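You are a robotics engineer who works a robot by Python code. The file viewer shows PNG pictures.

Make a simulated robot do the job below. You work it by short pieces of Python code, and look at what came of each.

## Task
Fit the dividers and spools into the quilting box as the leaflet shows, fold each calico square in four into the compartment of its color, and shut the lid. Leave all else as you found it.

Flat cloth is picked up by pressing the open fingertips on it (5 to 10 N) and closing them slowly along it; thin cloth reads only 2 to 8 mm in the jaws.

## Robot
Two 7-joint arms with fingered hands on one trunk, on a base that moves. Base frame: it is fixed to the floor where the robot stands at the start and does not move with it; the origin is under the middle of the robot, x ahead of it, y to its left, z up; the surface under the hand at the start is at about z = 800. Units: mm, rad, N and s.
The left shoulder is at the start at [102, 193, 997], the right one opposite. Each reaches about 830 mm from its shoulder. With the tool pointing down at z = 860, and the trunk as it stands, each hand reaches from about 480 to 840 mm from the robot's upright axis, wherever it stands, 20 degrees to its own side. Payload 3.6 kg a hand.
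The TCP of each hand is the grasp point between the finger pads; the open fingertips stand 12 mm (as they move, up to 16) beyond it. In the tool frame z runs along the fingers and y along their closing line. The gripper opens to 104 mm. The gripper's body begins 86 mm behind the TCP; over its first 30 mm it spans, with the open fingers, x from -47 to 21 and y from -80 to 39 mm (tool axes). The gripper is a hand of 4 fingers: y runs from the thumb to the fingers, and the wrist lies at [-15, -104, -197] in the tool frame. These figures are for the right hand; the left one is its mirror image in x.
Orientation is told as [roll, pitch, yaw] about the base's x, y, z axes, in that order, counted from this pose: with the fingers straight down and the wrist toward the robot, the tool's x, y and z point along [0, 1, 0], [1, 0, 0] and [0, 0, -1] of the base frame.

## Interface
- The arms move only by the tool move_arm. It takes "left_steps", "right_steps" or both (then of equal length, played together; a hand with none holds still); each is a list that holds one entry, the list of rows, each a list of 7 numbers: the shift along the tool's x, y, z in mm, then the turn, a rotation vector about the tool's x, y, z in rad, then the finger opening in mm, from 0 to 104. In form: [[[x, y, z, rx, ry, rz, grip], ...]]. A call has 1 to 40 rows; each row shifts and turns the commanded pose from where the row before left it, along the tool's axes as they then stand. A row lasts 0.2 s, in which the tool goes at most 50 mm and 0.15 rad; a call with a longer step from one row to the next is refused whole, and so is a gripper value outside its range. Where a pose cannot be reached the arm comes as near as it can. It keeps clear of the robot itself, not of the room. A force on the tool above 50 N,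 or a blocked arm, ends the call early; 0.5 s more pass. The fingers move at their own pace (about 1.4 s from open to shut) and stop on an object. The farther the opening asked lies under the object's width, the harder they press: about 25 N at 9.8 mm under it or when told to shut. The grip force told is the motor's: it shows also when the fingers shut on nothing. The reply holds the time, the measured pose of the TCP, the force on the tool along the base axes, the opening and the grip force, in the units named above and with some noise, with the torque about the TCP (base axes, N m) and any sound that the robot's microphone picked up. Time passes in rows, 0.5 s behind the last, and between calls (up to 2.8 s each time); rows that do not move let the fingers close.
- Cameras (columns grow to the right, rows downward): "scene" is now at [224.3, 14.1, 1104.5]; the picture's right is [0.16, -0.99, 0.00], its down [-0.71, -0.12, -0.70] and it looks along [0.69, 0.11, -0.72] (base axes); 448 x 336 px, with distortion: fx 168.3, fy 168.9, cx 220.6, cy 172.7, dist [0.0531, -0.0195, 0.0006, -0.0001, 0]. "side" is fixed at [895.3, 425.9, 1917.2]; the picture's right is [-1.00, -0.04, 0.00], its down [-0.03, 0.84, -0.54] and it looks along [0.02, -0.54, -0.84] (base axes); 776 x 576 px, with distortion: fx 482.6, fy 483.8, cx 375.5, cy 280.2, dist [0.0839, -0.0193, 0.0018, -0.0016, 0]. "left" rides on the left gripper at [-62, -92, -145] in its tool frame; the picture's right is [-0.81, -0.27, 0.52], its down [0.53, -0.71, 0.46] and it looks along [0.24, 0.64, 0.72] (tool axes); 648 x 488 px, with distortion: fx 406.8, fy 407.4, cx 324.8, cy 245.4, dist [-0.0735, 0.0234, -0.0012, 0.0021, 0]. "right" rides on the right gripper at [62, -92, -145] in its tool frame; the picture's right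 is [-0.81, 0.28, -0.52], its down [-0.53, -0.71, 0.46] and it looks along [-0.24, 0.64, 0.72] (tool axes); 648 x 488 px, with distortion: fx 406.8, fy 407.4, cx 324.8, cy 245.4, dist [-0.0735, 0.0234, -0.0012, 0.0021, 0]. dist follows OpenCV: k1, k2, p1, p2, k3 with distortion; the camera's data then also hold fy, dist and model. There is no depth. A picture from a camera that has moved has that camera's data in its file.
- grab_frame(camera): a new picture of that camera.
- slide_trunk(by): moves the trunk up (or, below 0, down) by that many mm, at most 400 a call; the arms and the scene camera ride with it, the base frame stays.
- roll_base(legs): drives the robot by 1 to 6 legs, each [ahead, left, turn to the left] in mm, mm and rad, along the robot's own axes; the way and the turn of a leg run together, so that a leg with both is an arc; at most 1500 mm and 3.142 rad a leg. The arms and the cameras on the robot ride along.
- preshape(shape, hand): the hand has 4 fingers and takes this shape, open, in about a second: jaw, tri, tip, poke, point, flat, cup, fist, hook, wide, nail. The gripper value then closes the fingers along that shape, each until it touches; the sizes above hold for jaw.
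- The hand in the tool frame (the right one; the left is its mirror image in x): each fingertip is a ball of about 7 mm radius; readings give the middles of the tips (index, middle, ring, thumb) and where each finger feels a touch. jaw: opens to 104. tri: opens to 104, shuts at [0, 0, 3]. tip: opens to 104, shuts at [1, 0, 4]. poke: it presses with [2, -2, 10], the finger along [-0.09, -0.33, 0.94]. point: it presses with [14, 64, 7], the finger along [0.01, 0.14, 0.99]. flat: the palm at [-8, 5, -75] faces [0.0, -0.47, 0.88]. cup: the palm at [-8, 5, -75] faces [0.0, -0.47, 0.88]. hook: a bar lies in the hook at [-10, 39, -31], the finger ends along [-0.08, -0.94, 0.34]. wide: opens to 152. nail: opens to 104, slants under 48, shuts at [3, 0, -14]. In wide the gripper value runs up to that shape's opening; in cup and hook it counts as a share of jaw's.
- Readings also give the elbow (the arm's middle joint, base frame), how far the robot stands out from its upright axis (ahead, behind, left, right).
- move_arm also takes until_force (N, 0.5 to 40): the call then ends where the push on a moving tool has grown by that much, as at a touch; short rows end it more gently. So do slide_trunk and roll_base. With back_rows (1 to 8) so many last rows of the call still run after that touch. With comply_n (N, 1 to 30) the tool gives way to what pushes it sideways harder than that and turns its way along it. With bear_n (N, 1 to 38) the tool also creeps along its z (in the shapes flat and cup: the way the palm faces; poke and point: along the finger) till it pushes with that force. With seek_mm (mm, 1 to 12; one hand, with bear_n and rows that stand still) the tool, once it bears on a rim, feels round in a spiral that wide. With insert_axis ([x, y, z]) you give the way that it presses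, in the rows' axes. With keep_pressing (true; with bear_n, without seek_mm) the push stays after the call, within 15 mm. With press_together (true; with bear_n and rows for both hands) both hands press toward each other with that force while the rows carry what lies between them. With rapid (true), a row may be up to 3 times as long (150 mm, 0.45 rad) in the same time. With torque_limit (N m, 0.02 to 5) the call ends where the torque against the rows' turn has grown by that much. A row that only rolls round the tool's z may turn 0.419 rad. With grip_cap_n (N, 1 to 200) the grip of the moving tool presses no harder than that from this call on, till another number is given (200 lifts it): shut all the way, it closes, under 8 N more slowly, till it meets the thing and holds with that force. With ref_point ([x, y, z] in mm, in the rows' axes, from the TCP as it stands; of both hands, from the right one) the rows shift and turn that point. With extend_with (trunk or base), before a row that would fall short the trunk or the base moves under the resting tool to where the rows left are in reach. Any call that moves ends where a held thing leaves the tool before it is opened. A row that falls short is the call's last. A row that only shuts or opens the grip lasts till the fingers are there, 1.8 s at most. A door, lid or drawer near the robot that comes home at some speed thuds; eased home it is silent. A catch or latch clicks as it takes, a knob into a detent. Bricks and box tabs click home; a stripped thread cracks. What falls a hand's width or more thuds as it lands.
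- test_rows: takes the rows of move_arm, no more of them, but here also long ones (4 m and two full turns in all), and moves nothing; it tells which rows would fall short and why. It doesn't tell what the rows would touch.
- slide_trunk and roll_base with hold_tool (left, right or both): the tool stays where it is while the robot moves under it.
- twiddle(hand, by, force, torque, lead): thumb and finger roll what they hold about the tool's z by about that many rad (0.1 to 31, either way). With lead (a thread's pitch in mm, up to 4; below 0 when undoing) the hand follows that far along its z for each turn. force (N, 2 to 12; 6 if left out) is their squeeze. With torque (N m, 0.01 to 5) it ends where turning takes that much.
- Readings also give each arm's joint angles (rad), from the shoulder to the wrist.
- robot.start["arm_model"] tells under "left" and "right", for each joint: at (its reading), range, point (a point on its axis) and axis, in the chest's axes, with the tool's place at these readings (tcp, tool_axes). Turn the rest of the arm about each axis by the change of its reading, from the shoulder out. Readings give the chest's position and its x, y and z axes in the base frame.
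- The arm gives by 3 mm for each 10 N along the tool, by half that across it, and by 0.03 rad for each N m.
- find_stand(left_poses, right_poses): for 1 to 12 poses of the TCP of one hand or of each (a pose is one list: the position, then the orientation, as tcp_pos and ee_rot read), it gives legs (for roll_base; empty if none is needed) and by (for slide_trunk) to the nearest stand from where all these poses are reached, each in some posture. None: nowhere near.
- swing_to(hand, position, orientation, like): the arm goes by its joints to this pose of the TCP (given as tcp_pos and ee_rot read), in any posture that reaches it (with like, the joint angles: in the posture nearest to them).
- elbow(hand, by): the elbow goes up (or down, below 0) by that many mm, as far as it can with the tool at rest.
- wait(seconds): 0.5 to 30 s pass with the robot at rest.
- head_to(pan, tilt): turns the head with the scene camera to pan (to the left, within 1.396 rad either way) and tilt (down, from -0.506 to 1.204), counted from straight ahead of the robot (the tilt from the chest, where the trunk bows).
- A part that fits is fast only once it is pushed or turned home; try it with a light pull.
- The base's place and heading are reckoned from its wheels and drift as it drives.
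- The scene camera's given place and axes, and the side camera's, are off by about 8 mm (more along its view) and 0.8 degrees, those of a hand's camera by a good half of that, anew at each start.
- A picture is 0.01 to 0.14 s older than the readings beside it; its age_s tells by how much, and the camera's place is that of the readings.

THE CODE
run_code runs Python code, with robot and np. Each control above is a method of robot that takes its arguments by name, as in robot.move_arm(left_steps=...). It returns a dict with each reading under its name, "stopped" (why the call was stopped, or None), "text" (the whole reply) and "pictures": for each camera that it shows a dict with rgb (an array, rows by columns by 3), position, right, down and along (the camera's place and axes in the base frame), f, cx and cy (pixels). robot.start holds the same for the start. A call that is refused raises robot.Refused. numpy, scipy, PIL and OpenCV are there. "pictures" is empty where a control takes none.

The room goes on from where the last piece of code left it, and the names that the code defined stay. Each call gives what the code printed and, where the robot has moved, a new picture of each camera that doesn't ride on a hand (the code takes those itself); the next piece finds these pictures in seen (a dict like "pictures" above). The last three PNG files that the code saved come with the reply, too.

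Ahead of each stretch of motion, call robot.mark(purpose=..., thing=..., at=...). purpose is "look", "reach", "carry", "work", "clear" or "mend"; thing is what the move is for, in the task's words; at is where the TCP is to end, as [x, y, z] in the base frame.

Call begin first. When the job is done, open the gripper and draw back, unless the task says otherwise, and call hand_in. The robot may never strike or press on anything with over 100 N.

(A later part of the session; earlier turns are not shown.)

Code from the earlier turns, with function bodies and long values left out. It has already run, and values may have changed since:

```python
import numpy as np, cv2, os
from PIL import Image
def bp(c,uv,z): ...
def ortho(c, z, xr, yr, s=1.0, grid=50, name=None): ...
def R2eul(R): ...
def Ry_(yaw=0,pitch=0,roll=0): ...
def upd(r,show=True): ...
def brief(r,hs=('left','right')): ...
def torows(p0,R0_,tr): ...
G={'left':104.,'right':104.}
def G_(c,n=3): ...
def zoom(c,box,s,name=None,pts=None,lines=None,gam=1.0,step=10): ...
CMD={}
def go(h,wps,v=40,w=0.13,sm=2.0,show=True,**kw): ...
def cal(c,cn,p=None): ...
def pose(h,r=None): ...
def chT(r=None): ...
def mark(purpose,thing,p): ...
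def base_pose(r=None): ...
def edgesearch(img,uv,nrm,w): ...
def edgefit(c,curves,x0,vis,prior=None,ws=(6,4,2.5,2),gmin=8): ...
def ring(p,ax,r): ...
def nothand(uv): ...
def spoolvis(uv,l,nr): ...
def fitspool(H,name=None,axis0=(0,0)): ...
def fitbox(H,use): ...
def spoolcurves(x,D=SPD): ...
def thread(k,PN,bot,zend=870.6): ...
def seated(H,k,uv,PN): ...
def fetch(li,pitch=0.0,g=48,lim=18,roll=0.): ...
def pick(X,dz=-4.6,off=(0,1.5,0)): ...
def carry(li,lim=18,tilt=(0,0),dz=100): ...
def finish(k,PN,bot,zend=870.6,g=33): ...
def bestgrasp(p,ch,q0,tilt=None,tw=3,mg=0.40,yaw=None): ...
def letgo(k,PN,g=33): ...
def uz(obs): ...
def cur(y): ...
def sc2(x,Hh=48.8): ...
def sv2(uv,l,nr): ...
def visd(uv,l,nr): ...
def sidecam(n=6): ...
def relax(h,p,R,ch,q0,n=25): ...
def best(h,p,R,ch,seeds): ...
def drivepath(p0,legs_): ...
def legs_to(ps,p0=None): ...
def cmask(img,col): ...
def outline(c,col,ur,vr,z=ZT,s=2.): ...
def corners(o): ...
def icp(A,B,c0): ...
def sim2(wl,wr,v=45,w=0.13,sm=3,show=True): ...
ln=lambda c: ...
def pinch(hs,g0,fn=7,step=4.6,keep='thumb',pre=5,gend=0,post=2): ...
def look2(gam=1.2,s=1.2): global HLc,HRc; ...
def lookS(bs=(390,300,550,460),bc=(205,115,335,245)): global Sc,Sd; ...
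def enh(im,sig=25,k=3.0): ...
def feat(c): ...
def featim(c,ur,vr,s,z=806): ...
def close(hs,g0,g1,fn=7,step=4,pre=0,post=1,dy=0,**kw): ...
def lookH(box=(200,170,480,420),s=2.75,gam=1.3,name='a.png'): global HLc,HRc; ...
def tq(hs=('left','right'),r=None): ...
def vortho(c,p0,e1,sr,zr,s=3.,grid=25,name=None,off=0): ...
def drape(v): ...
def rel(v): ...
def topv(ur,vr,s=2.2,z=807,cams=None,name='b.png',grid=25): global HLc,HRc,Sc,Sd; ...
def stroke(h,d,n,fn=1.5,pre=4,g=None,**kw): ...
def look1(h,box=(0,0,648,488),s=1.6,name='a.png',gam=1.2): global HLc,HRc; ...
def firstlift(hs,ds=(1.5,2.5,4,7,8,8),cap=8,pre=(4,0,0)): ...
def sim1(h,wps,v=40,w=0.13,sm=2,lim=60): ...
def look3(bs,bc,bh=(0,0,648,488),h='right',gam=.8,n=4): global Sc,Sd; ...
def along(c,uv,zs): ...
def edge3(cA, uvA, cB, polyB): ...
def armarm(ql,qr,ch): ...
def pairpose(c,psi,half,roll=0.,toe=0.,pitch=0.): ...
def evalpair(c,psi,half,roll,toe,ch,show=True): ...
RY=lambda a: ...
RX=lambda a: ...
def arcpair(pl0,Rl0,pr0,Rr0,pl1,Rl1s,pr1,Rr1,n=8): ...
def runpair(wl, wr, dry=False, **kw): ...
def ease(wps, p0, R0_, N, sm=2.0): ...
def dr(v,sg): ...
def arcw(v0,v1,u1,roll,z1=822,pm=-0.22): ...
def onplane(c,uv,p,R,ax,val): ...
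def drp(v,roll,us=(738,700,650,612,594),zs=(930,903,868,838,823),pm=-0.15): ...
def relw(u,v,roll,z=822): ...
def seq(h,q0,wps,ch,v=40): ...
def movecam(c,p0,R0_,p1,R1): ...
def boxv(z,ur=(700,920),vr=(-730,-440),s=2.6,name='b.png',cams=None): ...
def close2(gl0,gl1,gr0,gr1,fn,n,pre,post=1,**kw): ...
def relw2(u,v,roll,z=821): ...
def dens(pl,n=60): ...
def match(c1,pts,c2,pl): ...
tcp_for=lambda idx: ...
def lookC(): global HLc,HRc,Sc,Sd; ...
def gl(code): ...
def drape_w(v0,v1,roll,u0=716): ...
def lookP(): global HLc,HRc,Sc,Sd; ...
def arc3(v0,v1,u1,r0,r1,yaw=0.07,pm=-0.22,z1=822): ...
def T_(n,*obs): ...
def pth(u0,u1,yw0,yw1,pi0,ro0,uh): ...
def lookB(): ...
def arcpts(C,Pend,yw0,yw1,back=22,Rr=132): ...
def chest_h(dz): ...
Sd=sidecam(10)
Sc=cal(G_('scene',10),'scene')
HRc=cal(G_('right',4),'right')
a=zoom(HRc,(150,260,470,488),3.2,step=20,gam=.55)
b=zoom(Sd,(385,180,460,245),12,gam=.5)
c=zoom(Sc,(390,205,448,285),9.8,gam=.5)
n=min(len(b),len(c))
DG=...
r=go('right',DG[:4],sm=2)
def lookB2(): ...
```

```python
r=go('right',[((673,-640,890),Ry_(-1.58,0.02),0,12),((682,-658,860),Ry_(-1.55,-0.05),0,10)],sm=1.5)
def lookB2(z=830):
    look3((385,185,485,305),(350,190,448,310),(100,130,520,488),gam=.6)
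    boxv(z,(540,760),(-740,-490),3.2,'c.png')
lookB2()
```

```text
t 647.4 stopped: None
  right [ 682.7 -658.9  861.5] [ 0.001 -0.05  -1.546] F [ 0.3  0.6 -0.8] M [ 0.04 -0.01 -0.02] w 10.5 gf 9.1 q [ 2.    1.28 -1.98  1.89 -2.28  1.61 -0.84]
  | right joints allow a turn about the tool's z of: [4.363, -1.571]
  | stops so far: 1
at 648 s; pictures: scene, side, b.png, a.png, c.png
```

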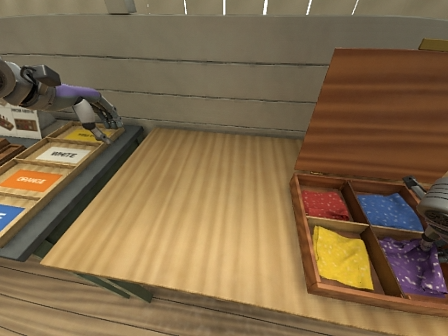

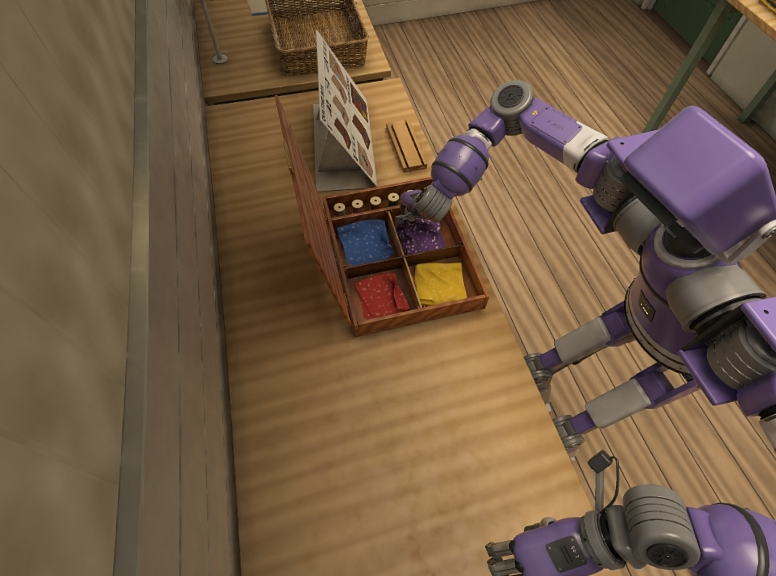

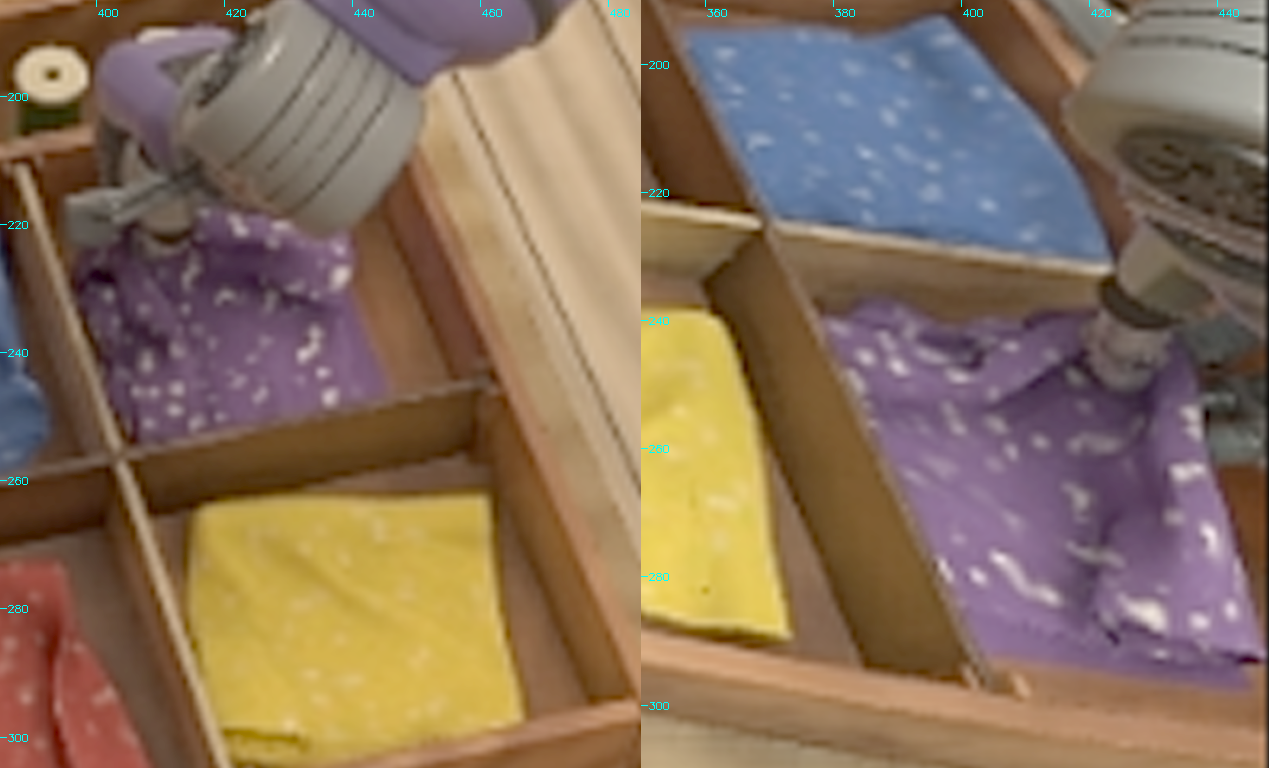

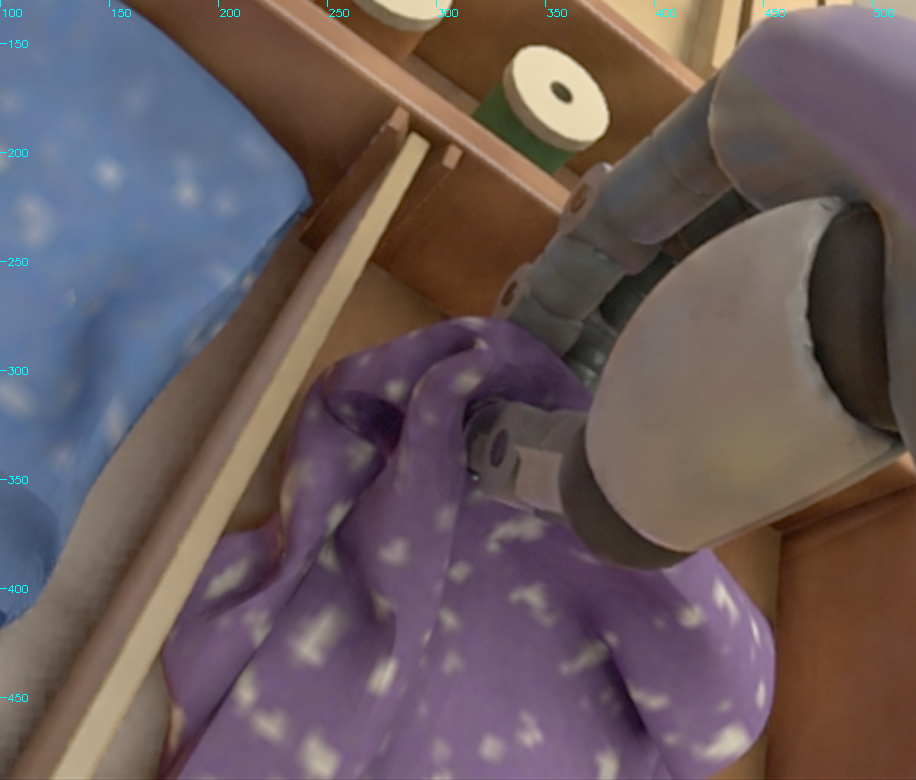

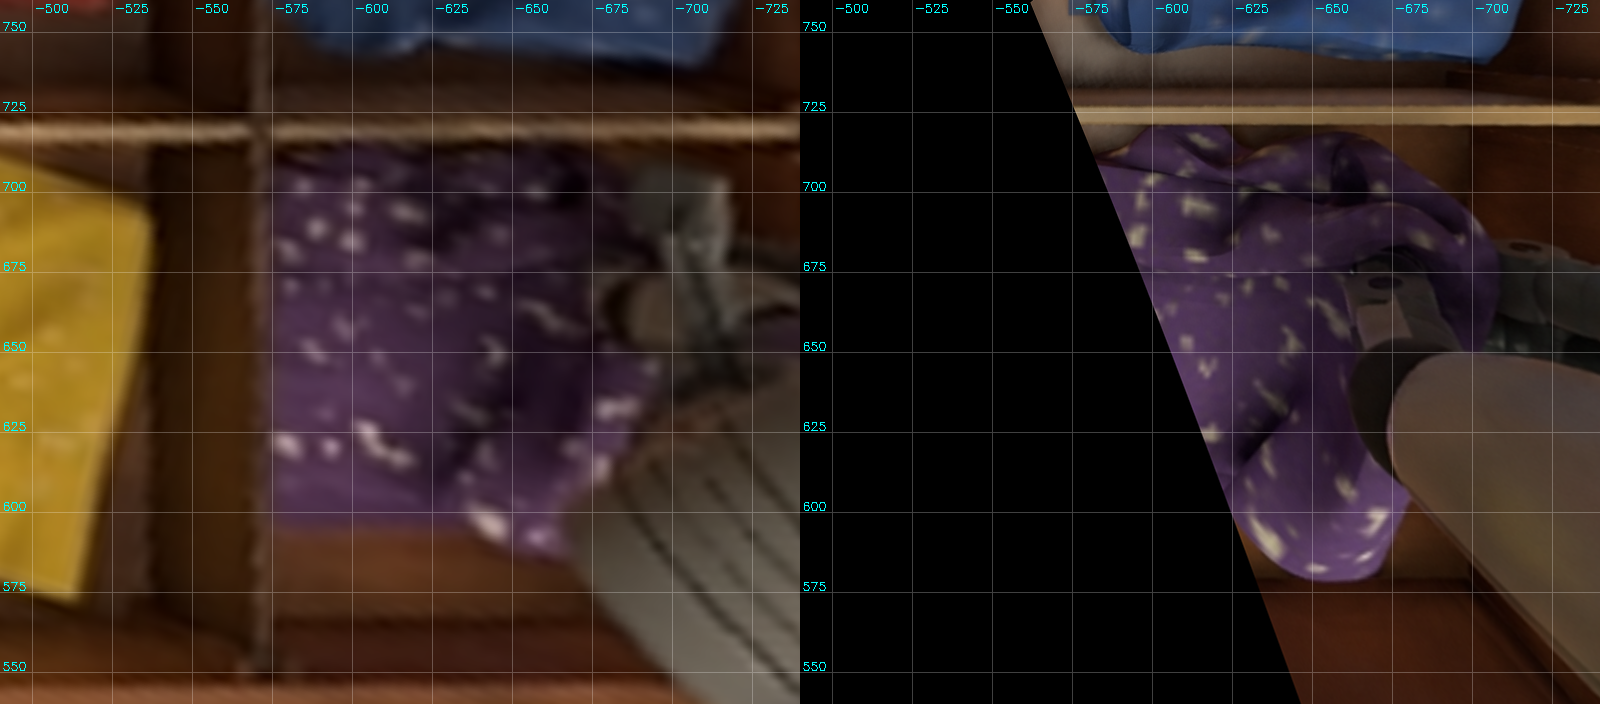

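```python
mark('clear','purple calico square',(668,-660,935))
Rr_=Ry_(-1.55,-0.1)
w_=[((684,-665,846),Rr_,0,8),((684,-667,846),None,14,1),((684,-672,852),None,28,3),((683,-676,885),None,30,12),((665,-680,935),Ry_(-1.4,-0.05),34,20)]
Q=sim1('right',w_,lim=30)
r=go('right',w_,sm=1.2)
lookB2(822)
```

```text
right 15 rows {'box': (8, 3, 1), 'marg': 0.34} err 0.0 [ 2.18  1.49 -1.94  2.05 -2.3   1.66 -1.13] arm-arm 269 | every row is in reach
t 650.7 stopped: None
  right [ 665.6 -680.3  937.3] [-0.003 -0.049 -1.391] F [ 0.1 -0.2  0. ] M [ 0.01 -0.01  0.01] w 34.4 gf 0.0 q [ 2.12  1.5  -1.87  2.05 -2.3   1.67 -1.15]
  | right joints allow a turn about the tool's z of: [4.538, -1.396]
  | stops so far: 1
at 651 s; pictures: scene, side, b.png, a.png, c.png
```

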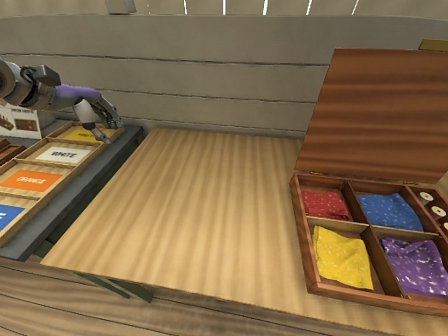

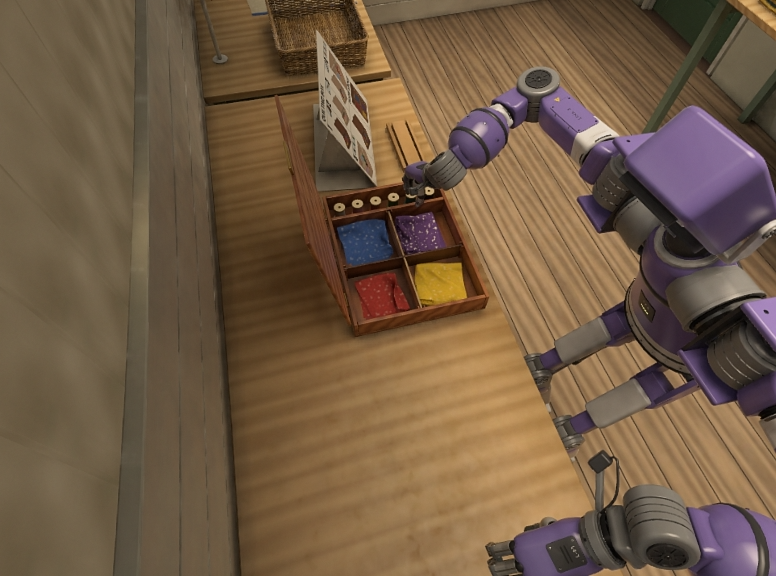

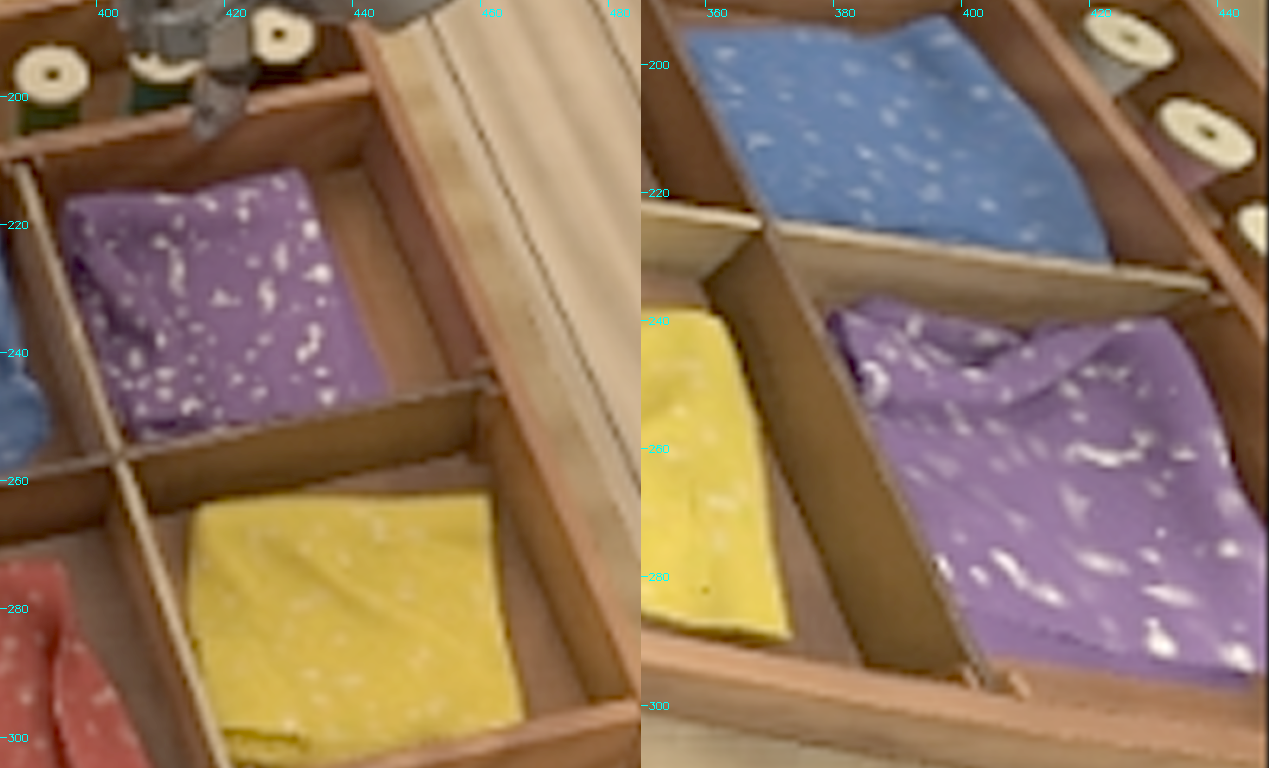

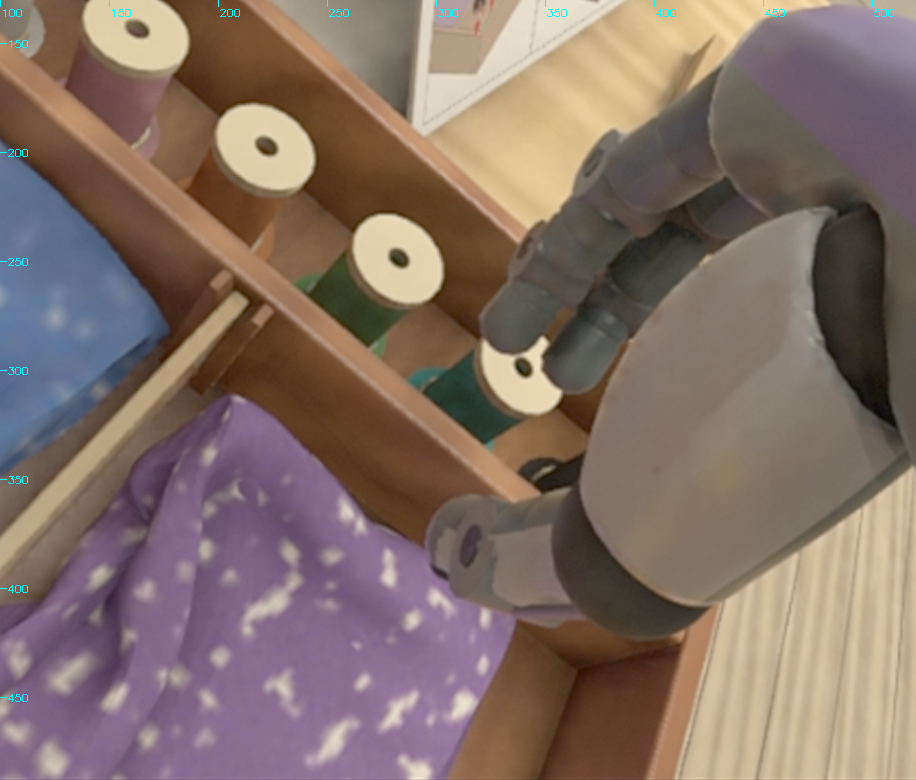

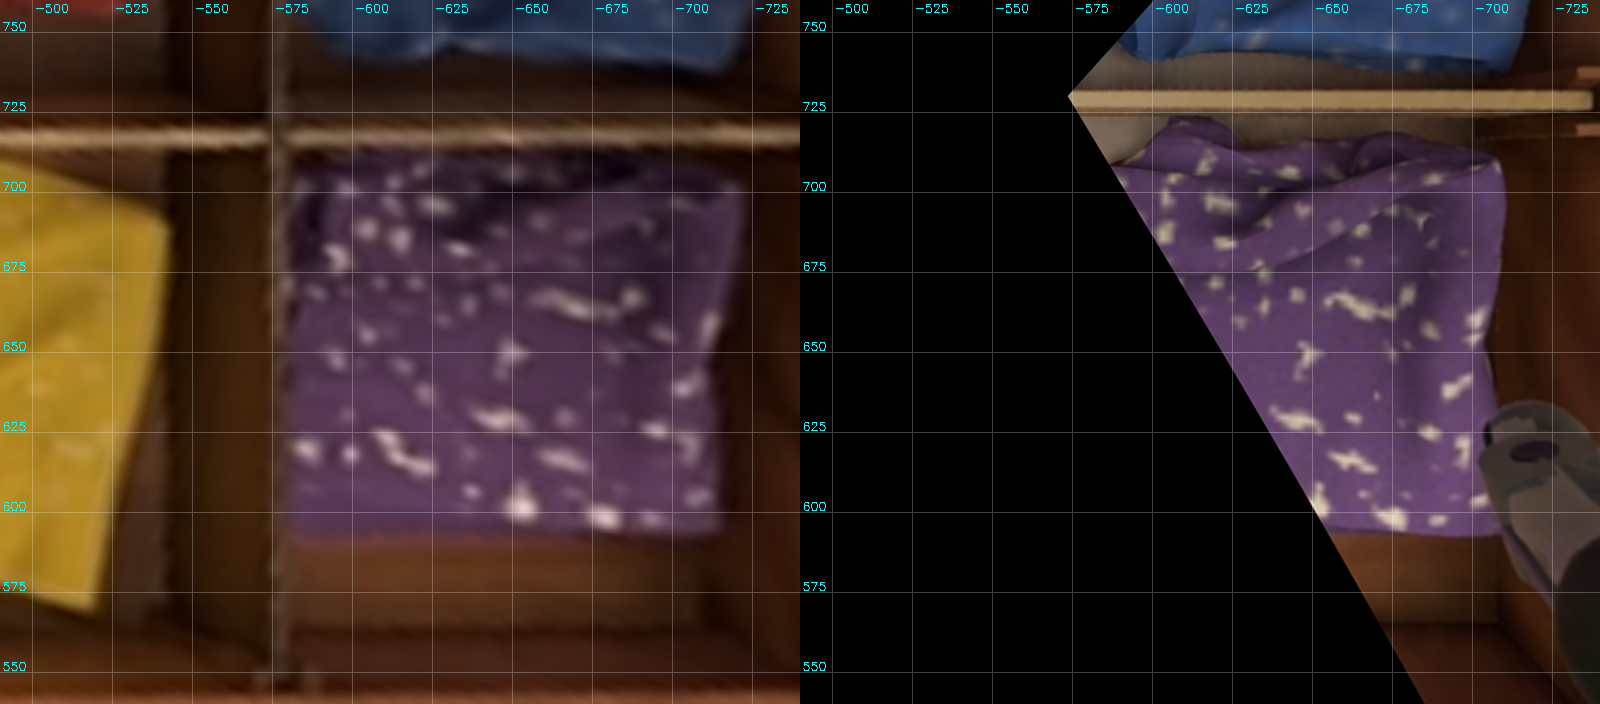

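```python
for yw in (0,-0.15,-0.3):
    w_=[((650,-630,915),Ry_(-0.7,-0.1),20),((643,-602,872),Ry_(yw,-0.2),14,16),((643,-602,823),None,14,12),((650,-602,822),Ry_(yw,-0.07),84,3)]
    print(yw);Q=sim1('right',w_,lim=30)
```

```text
0
right 20 rows {'box': (-16, 19, 1), 'marg': 0.02} err 0.1 [ 2.12  1.72 -2.29  2.07 -2.63  0.47 -2.12] arm-arm 269 | every row is in reach
-0.15
right 19 rows {'box': (-16, 18, 1), 'marg': 0.01} err 6.9 [ 2.13  1.69 -2.32  2.12 -2.78  0.61 -1.86] arm-arm 269 | right hand would fall short: row 15 (row 15: joint 3, 5 at its end (1 is at the shoulder); short by 5.0 mm and 0.0 rad; another posture of the arm reaches the last pose; with extend_with the robot looks for a place from which the rows are in reach)
-0.3
right 18 rows {'box': (-16, 17, 1), 'marg': 0.0} err 14.2 [ 2.18  1.66 -2.38  2.16 -2.85  0.76 -1.65] arm-arm 269 | right hand would fall short: row 12, 13, 14 (row 12: joint 3, 5 at its end (1 is at the shoulder); short by 5.0 mm and 0.0 rad; another posture of the arm reaches the last pose; with extend_with the robot looks for a place from which the rows are in reach)
at 651 s; pictures: scene, side
```

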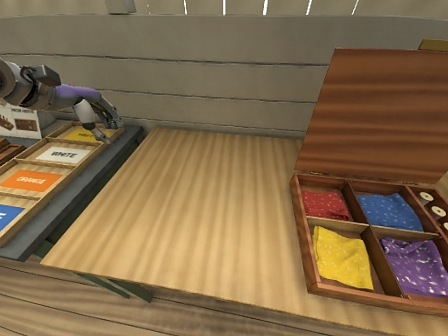

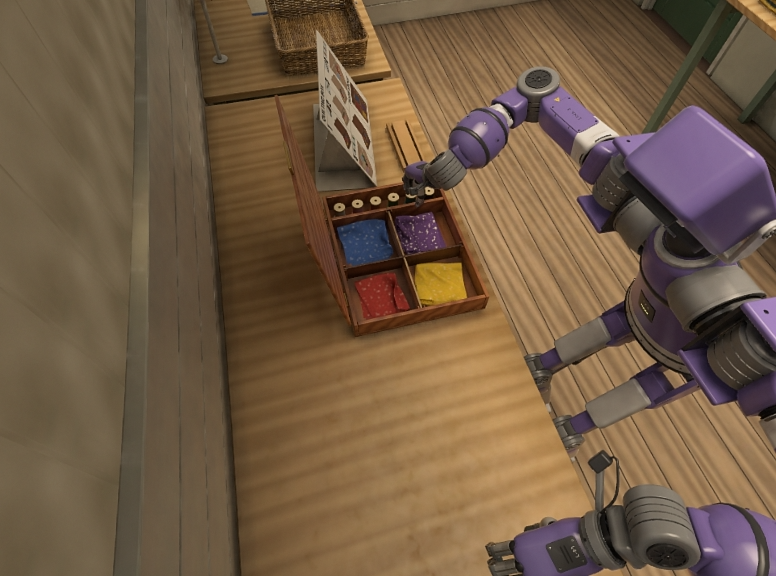

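```python
w_=[((652,-635,915),Ry_(-0.7,-0.1),22),((645,-604,878),Ry_(0.04,-0.17),14,16)]
Q=sim1('right',w_+[((645,-604,822),None,14,12)],lim=30)
mark('mend','purple calico square',(645,-604,822))
r=go('right',w_,sm=2,w=0.14)
Sd=sidecam(6);Sc=cal(G_('scene',6),'scene');HRc=cal(G_('right',4),'right')
zoom(HRc,(60,100,520,488),2.3,'a.png',step=50,gam=.55)
boxv(822,(550,740),(-730,-530),4,'b.png')
```

```text
right 18 rows {'box': (-16, 17, 6), 'marg': 0.08} err 0.0 [ 2.3   1.82 -2.48  2.08 -2.78  0.38 -2.12] arm-arm 269 | every row is in reach
t 653.8 stopped: None
  right [ 645.5 -604.6  880.1] [-0.003 -0.17   0.048] F [-0.4  0.5  1. ] M [-0.02  0.01 -0.03] w 14.0 gf 0.0 q [ 1.9   1.87 -1.95  2.19 -2.48  0.42 -2.33]
  | right joints allow a turn about the tool's z of: [5.76, -0.175]
  | stops so far: 1
at 654 s; pictures: scene, side, a.png, b.png
```

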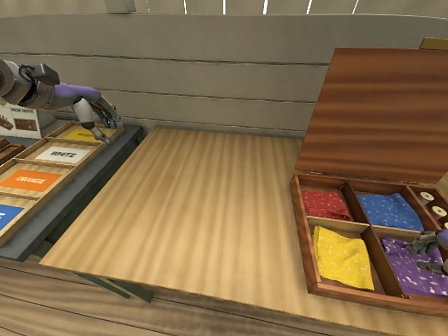

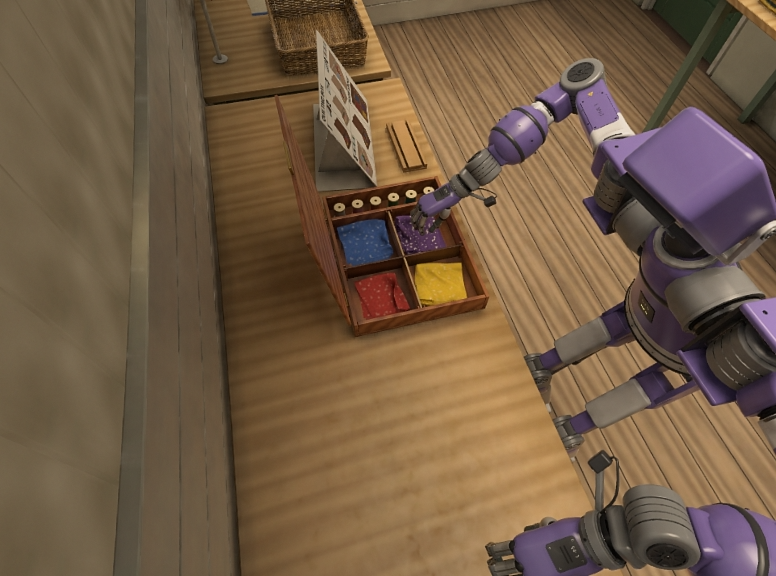

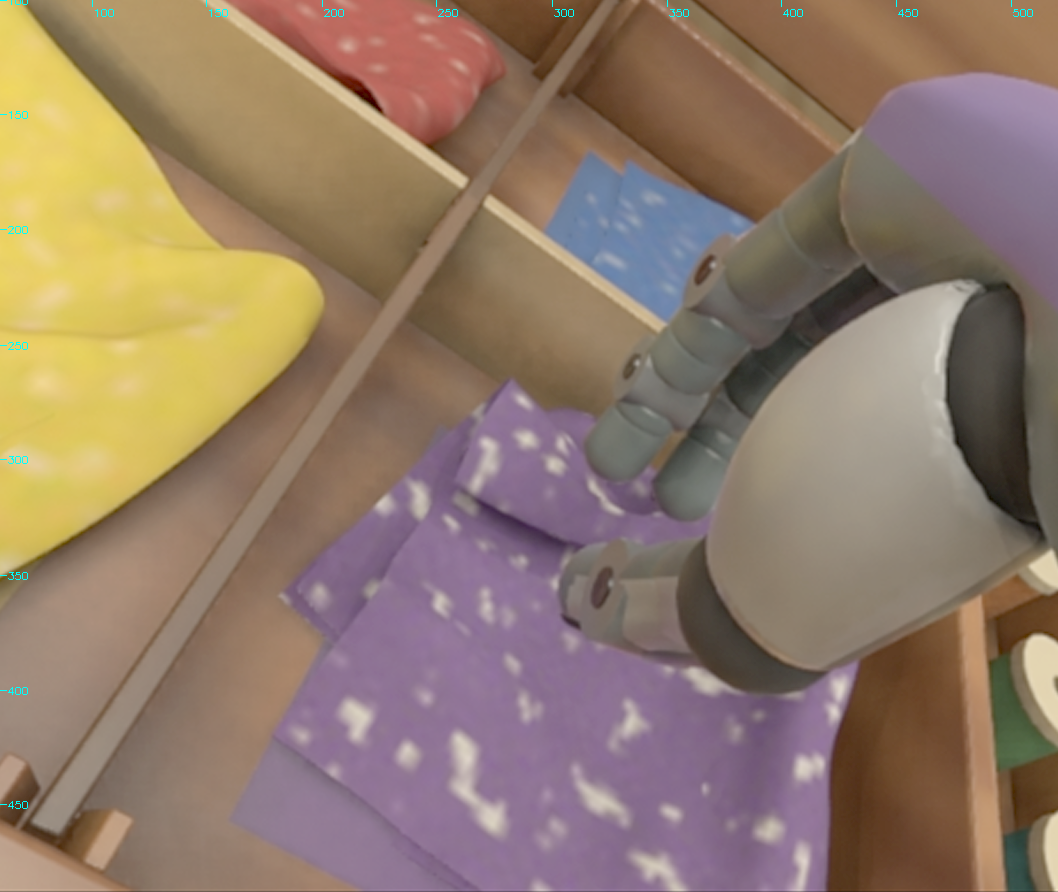

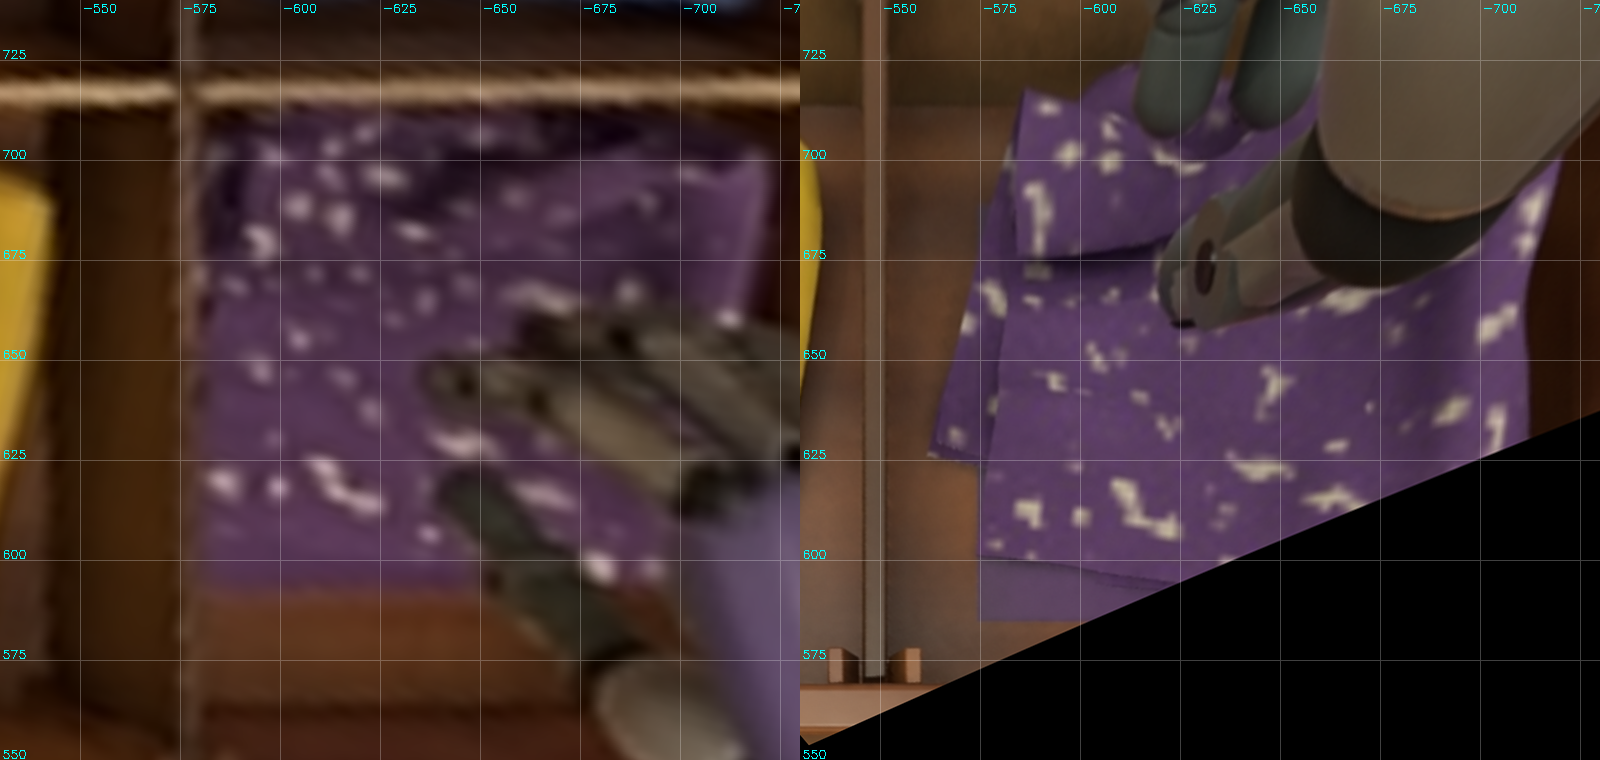

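```python
HRc=cal(G_('right',8),'right')
im=ortho(HRc,818,(575,735),(-690,-540),6.5,10);im=(255*(im/255.)**0.55).astype(np.uint8);Image.fromarray(im).save('b.png')
zoom(HRc,(150,250,340,488),4.4,'a.png',step=20,gam=.7)
print(HRc['position'].round(0));print(bp(HRc,[(181,359),(179,420),(228,345),(258,310),(283,265),(250,287)],818).round(0))
```

```text
[ 529. -546. 1004.]
[[ 628. -562.  818.]
 [ 603. -575.  818.]
 [ 649. -579.  818.]
 [ 679. -586.  818.]
 [ 722. -588.  818.]
 [ 690. -575.  818.]]
at 654 s; pictures: b.png, a.png
```

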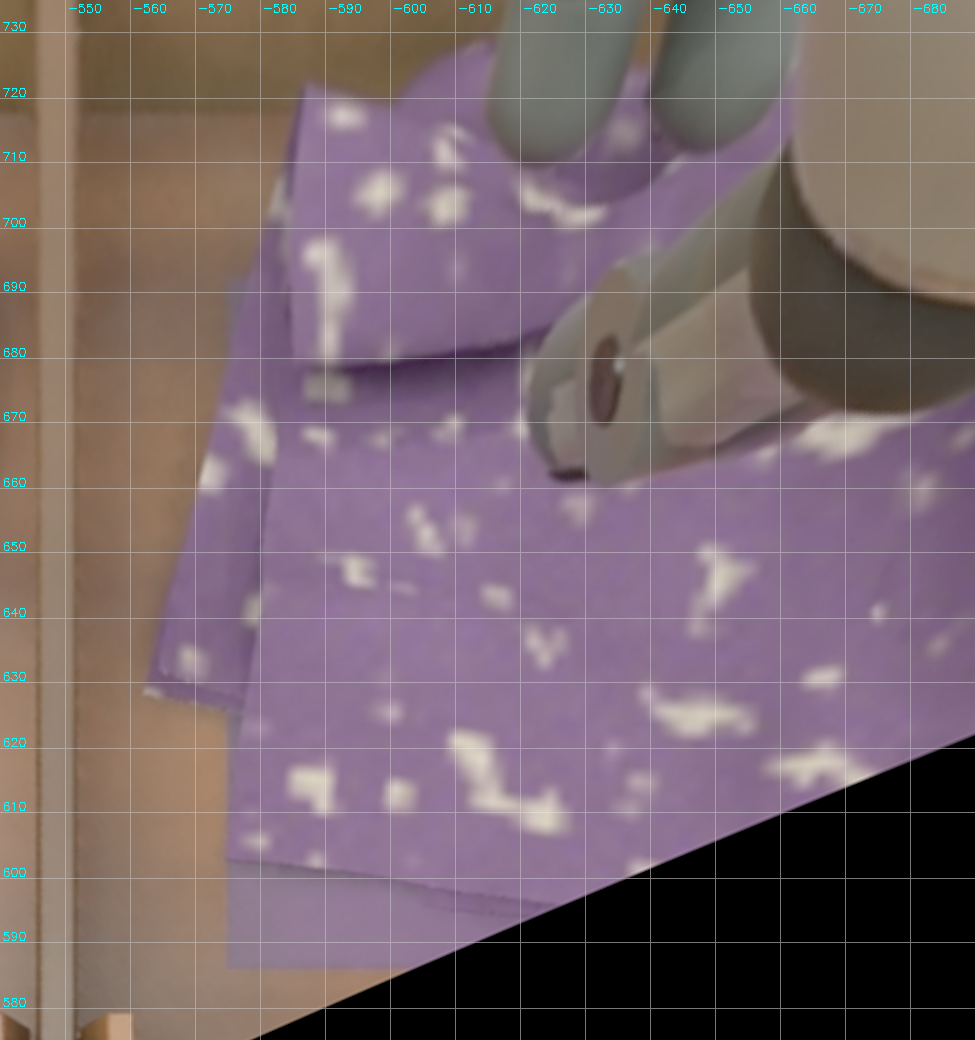

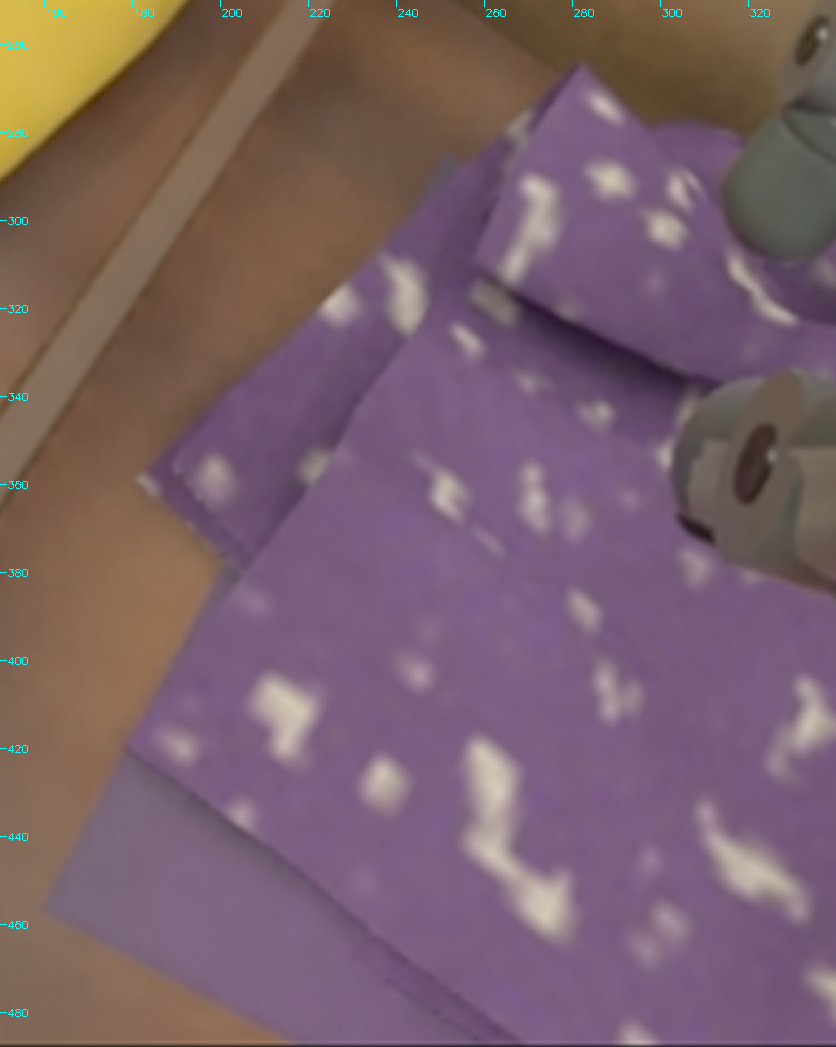

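```python
def skim(s,zt=818.0):
    g_=10+67*s;d=g_+16;th=np.arcsin((6.0-2.0*s)/d);R_=Ry_(0.04,-th,0)
    tip=np.array([632.5-25*s,-603,zt]);return (tip-R_@np.array([0,-d/2,3]),R_,g_)
p0,R0s,g0=skim(0)
print(p0,R2eul(R0s),skim(1)[0])
Q=sim1('right',[(p0+[0,0,25],R0s,10,14),(p0+[0,0,5],R0s,10,8)]+[skim(s)+(4,) for s in (0,.25,.5,1)],lim=20)
```

```text
[ 644.447 -602.522  823.919] [-0.    -0.233  0.04 ] [ 653.791 -601.147  822.997]
right 11 rows {'box': (-16, 10, 1), 'marg': 0.01} err 0.1 [ 2.07  1.7  -2.22  2.05 -2.49  0.46 -2.27] arm-arm 269 | every row is in reach
at 654 s; pictures: scene, side
```

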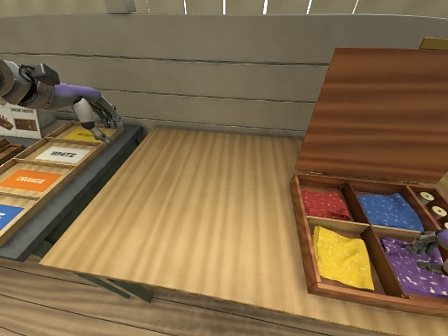

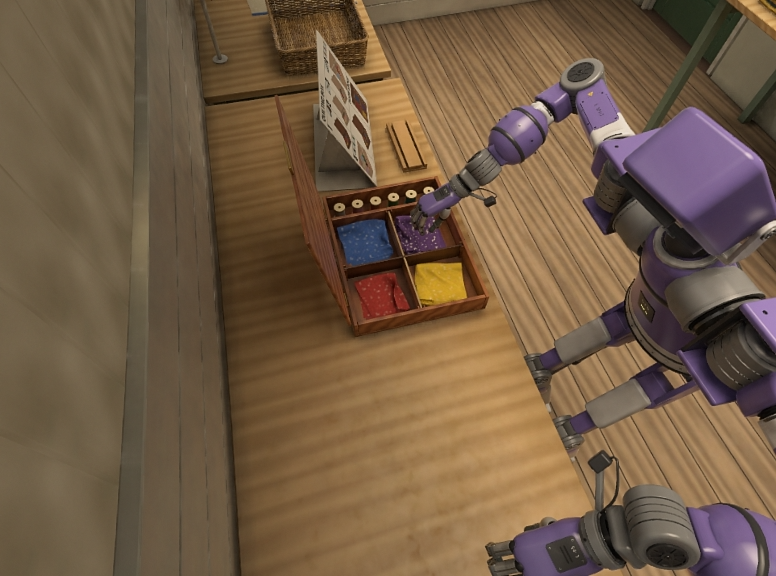

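```python
def skim(s,zt=818.0):
    g_=10+67*s;d=g_+16;th=np.arcsin((6.0-2.0*s)/d);R_=Ry_(0.04,-th,0)
    tip=np.array([632-25*s,-608,zt]);return (tip-R_@np.array([0,-d/2,3]),R_,g_)
p0,R0s,g0=skim(0)
mark('mend','purple calico square',p0)
r=go('right',[(p0+[0,0,25],R0s,10,16),(p0+[0,0,4],R0s,10,8)],sm=1.5)
r=robot.move_arm(right_steps=[[[0,0,0,0,0,0,10]]*6],bear_n=2.5,keep_pressing=True);upd(r,False);CMD.pop('right',None);brief(r,('right',))
p,R=pose('right');print((p+np.array(r['right_fingertips'])@R.T).round(1))
look1('right',(130,150,500,488),2.6,gam=.6)
```

```text
t 655.2 stopped: None
  right [ 645.3 -609.7  830.1] [-0.004 -0.23   0.047] F [ 0.4 -0.6 -0.4] M [-0.02 -0.03  0.05] w 11.6 gf 0.0 q [ 2.25  1.86 -2.43  2.09 -2.88  0.33 -2.06]
  | right joints allow a turn about the tool's z of: [0.0, -0.175]
  | stops so far: 1
t 656.7 stopped: None
  right [ 646.2 -608.5  826.6] [-0.006 -0.23   0.047] F [-0.6  0.4  3.7] M [0.   0.04 0.03] w 11.5 gf 0.2 q [ 2.3   1.86 -2.47  2.08 -2.88  0.33 -2.08]
  | right joints allow a turn about the tool's z of: [0.0, -0.175]
  | stops so far: 1
[[ 658.8 -601.5  825.7]
 [ 659.4 -618.9  826.1]
 [ 659.9 -634.7  830. ]
 [ 635.8 -609.6  821. ]]
at 657 s; pictures: scene, side, a.png
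```

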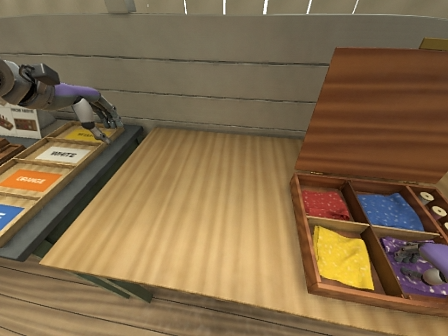

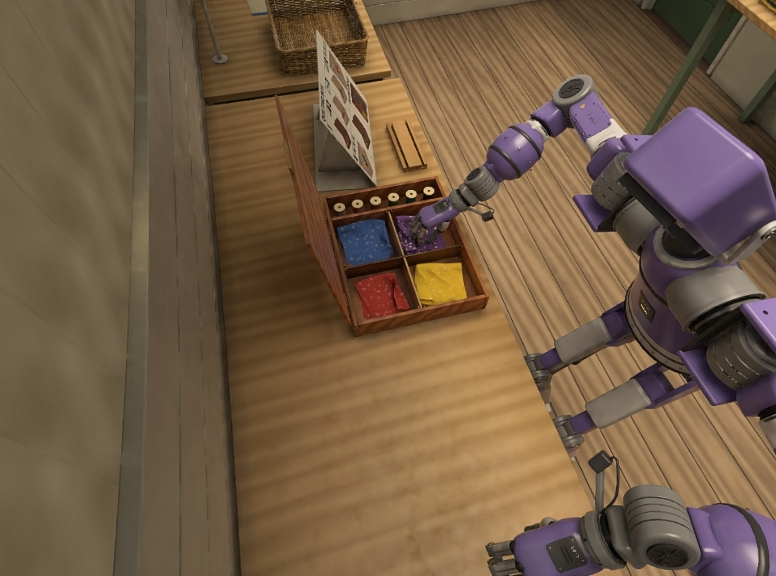

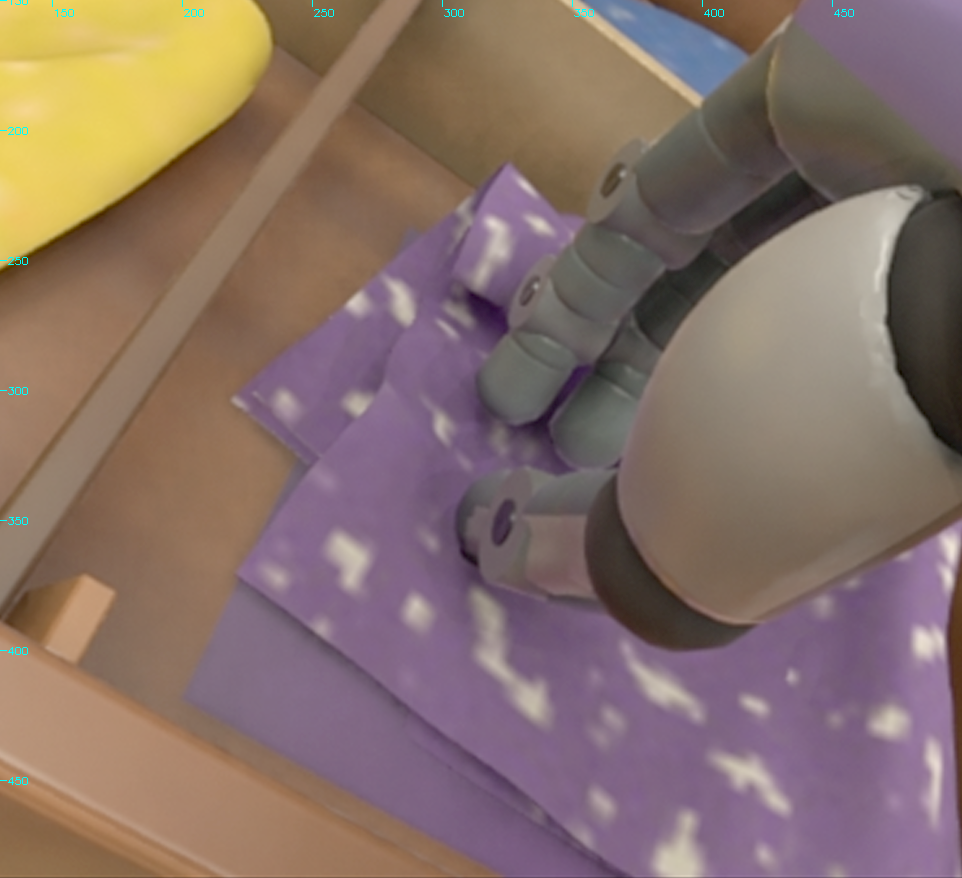

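```python
tr_=[skim(s) for s in np.linspace(0,1,17)[1:]];tr_+=[tr_[-1]]
rows=torows(p0,R0s,tr_)
mark('mend','purple calico square',tr_[-1][0]+[0,0,2])
r=robot.move_arm(right_steps=[rows],bear_n=2.5,keep_pressing=True);upd(r,False);CMD.pop('right',None);G['right']=77;brief(r,('right',))
p,R=pose('right');print((p+np.array(r['right_fingertips'])@R.T).round(1))
look1('right',(130,100,520,488),2.4,gam=.6)
Sd=sidecam(6);boxv(822,(550,740),(-730,-530),4,'b.png')
```

```text
t 660.6 stopped: None
  right [ 654.6 -606.9  824.7] [ 0.002 -0.034  0.044] F [-0.1  0.3  1.2] M [0.02 0.07 0.04] w 79.1 gf 2.5 q [ 2.05  1.7  -2.18  2.03 -2.42  0.46 -2.34]
  | right joints allow a turn about the tool's z of: [5.76, 0.0]
  | stops so far: 1
[[ 700.6 -599.2  822.4]
 [ 701.2 -616.2  822.2]
 [ 702.  -631.5  825.7]
 [ 605.8 -608.9  820.3]]
at 661 s; pictures: scene, side, a.png, b.png
```

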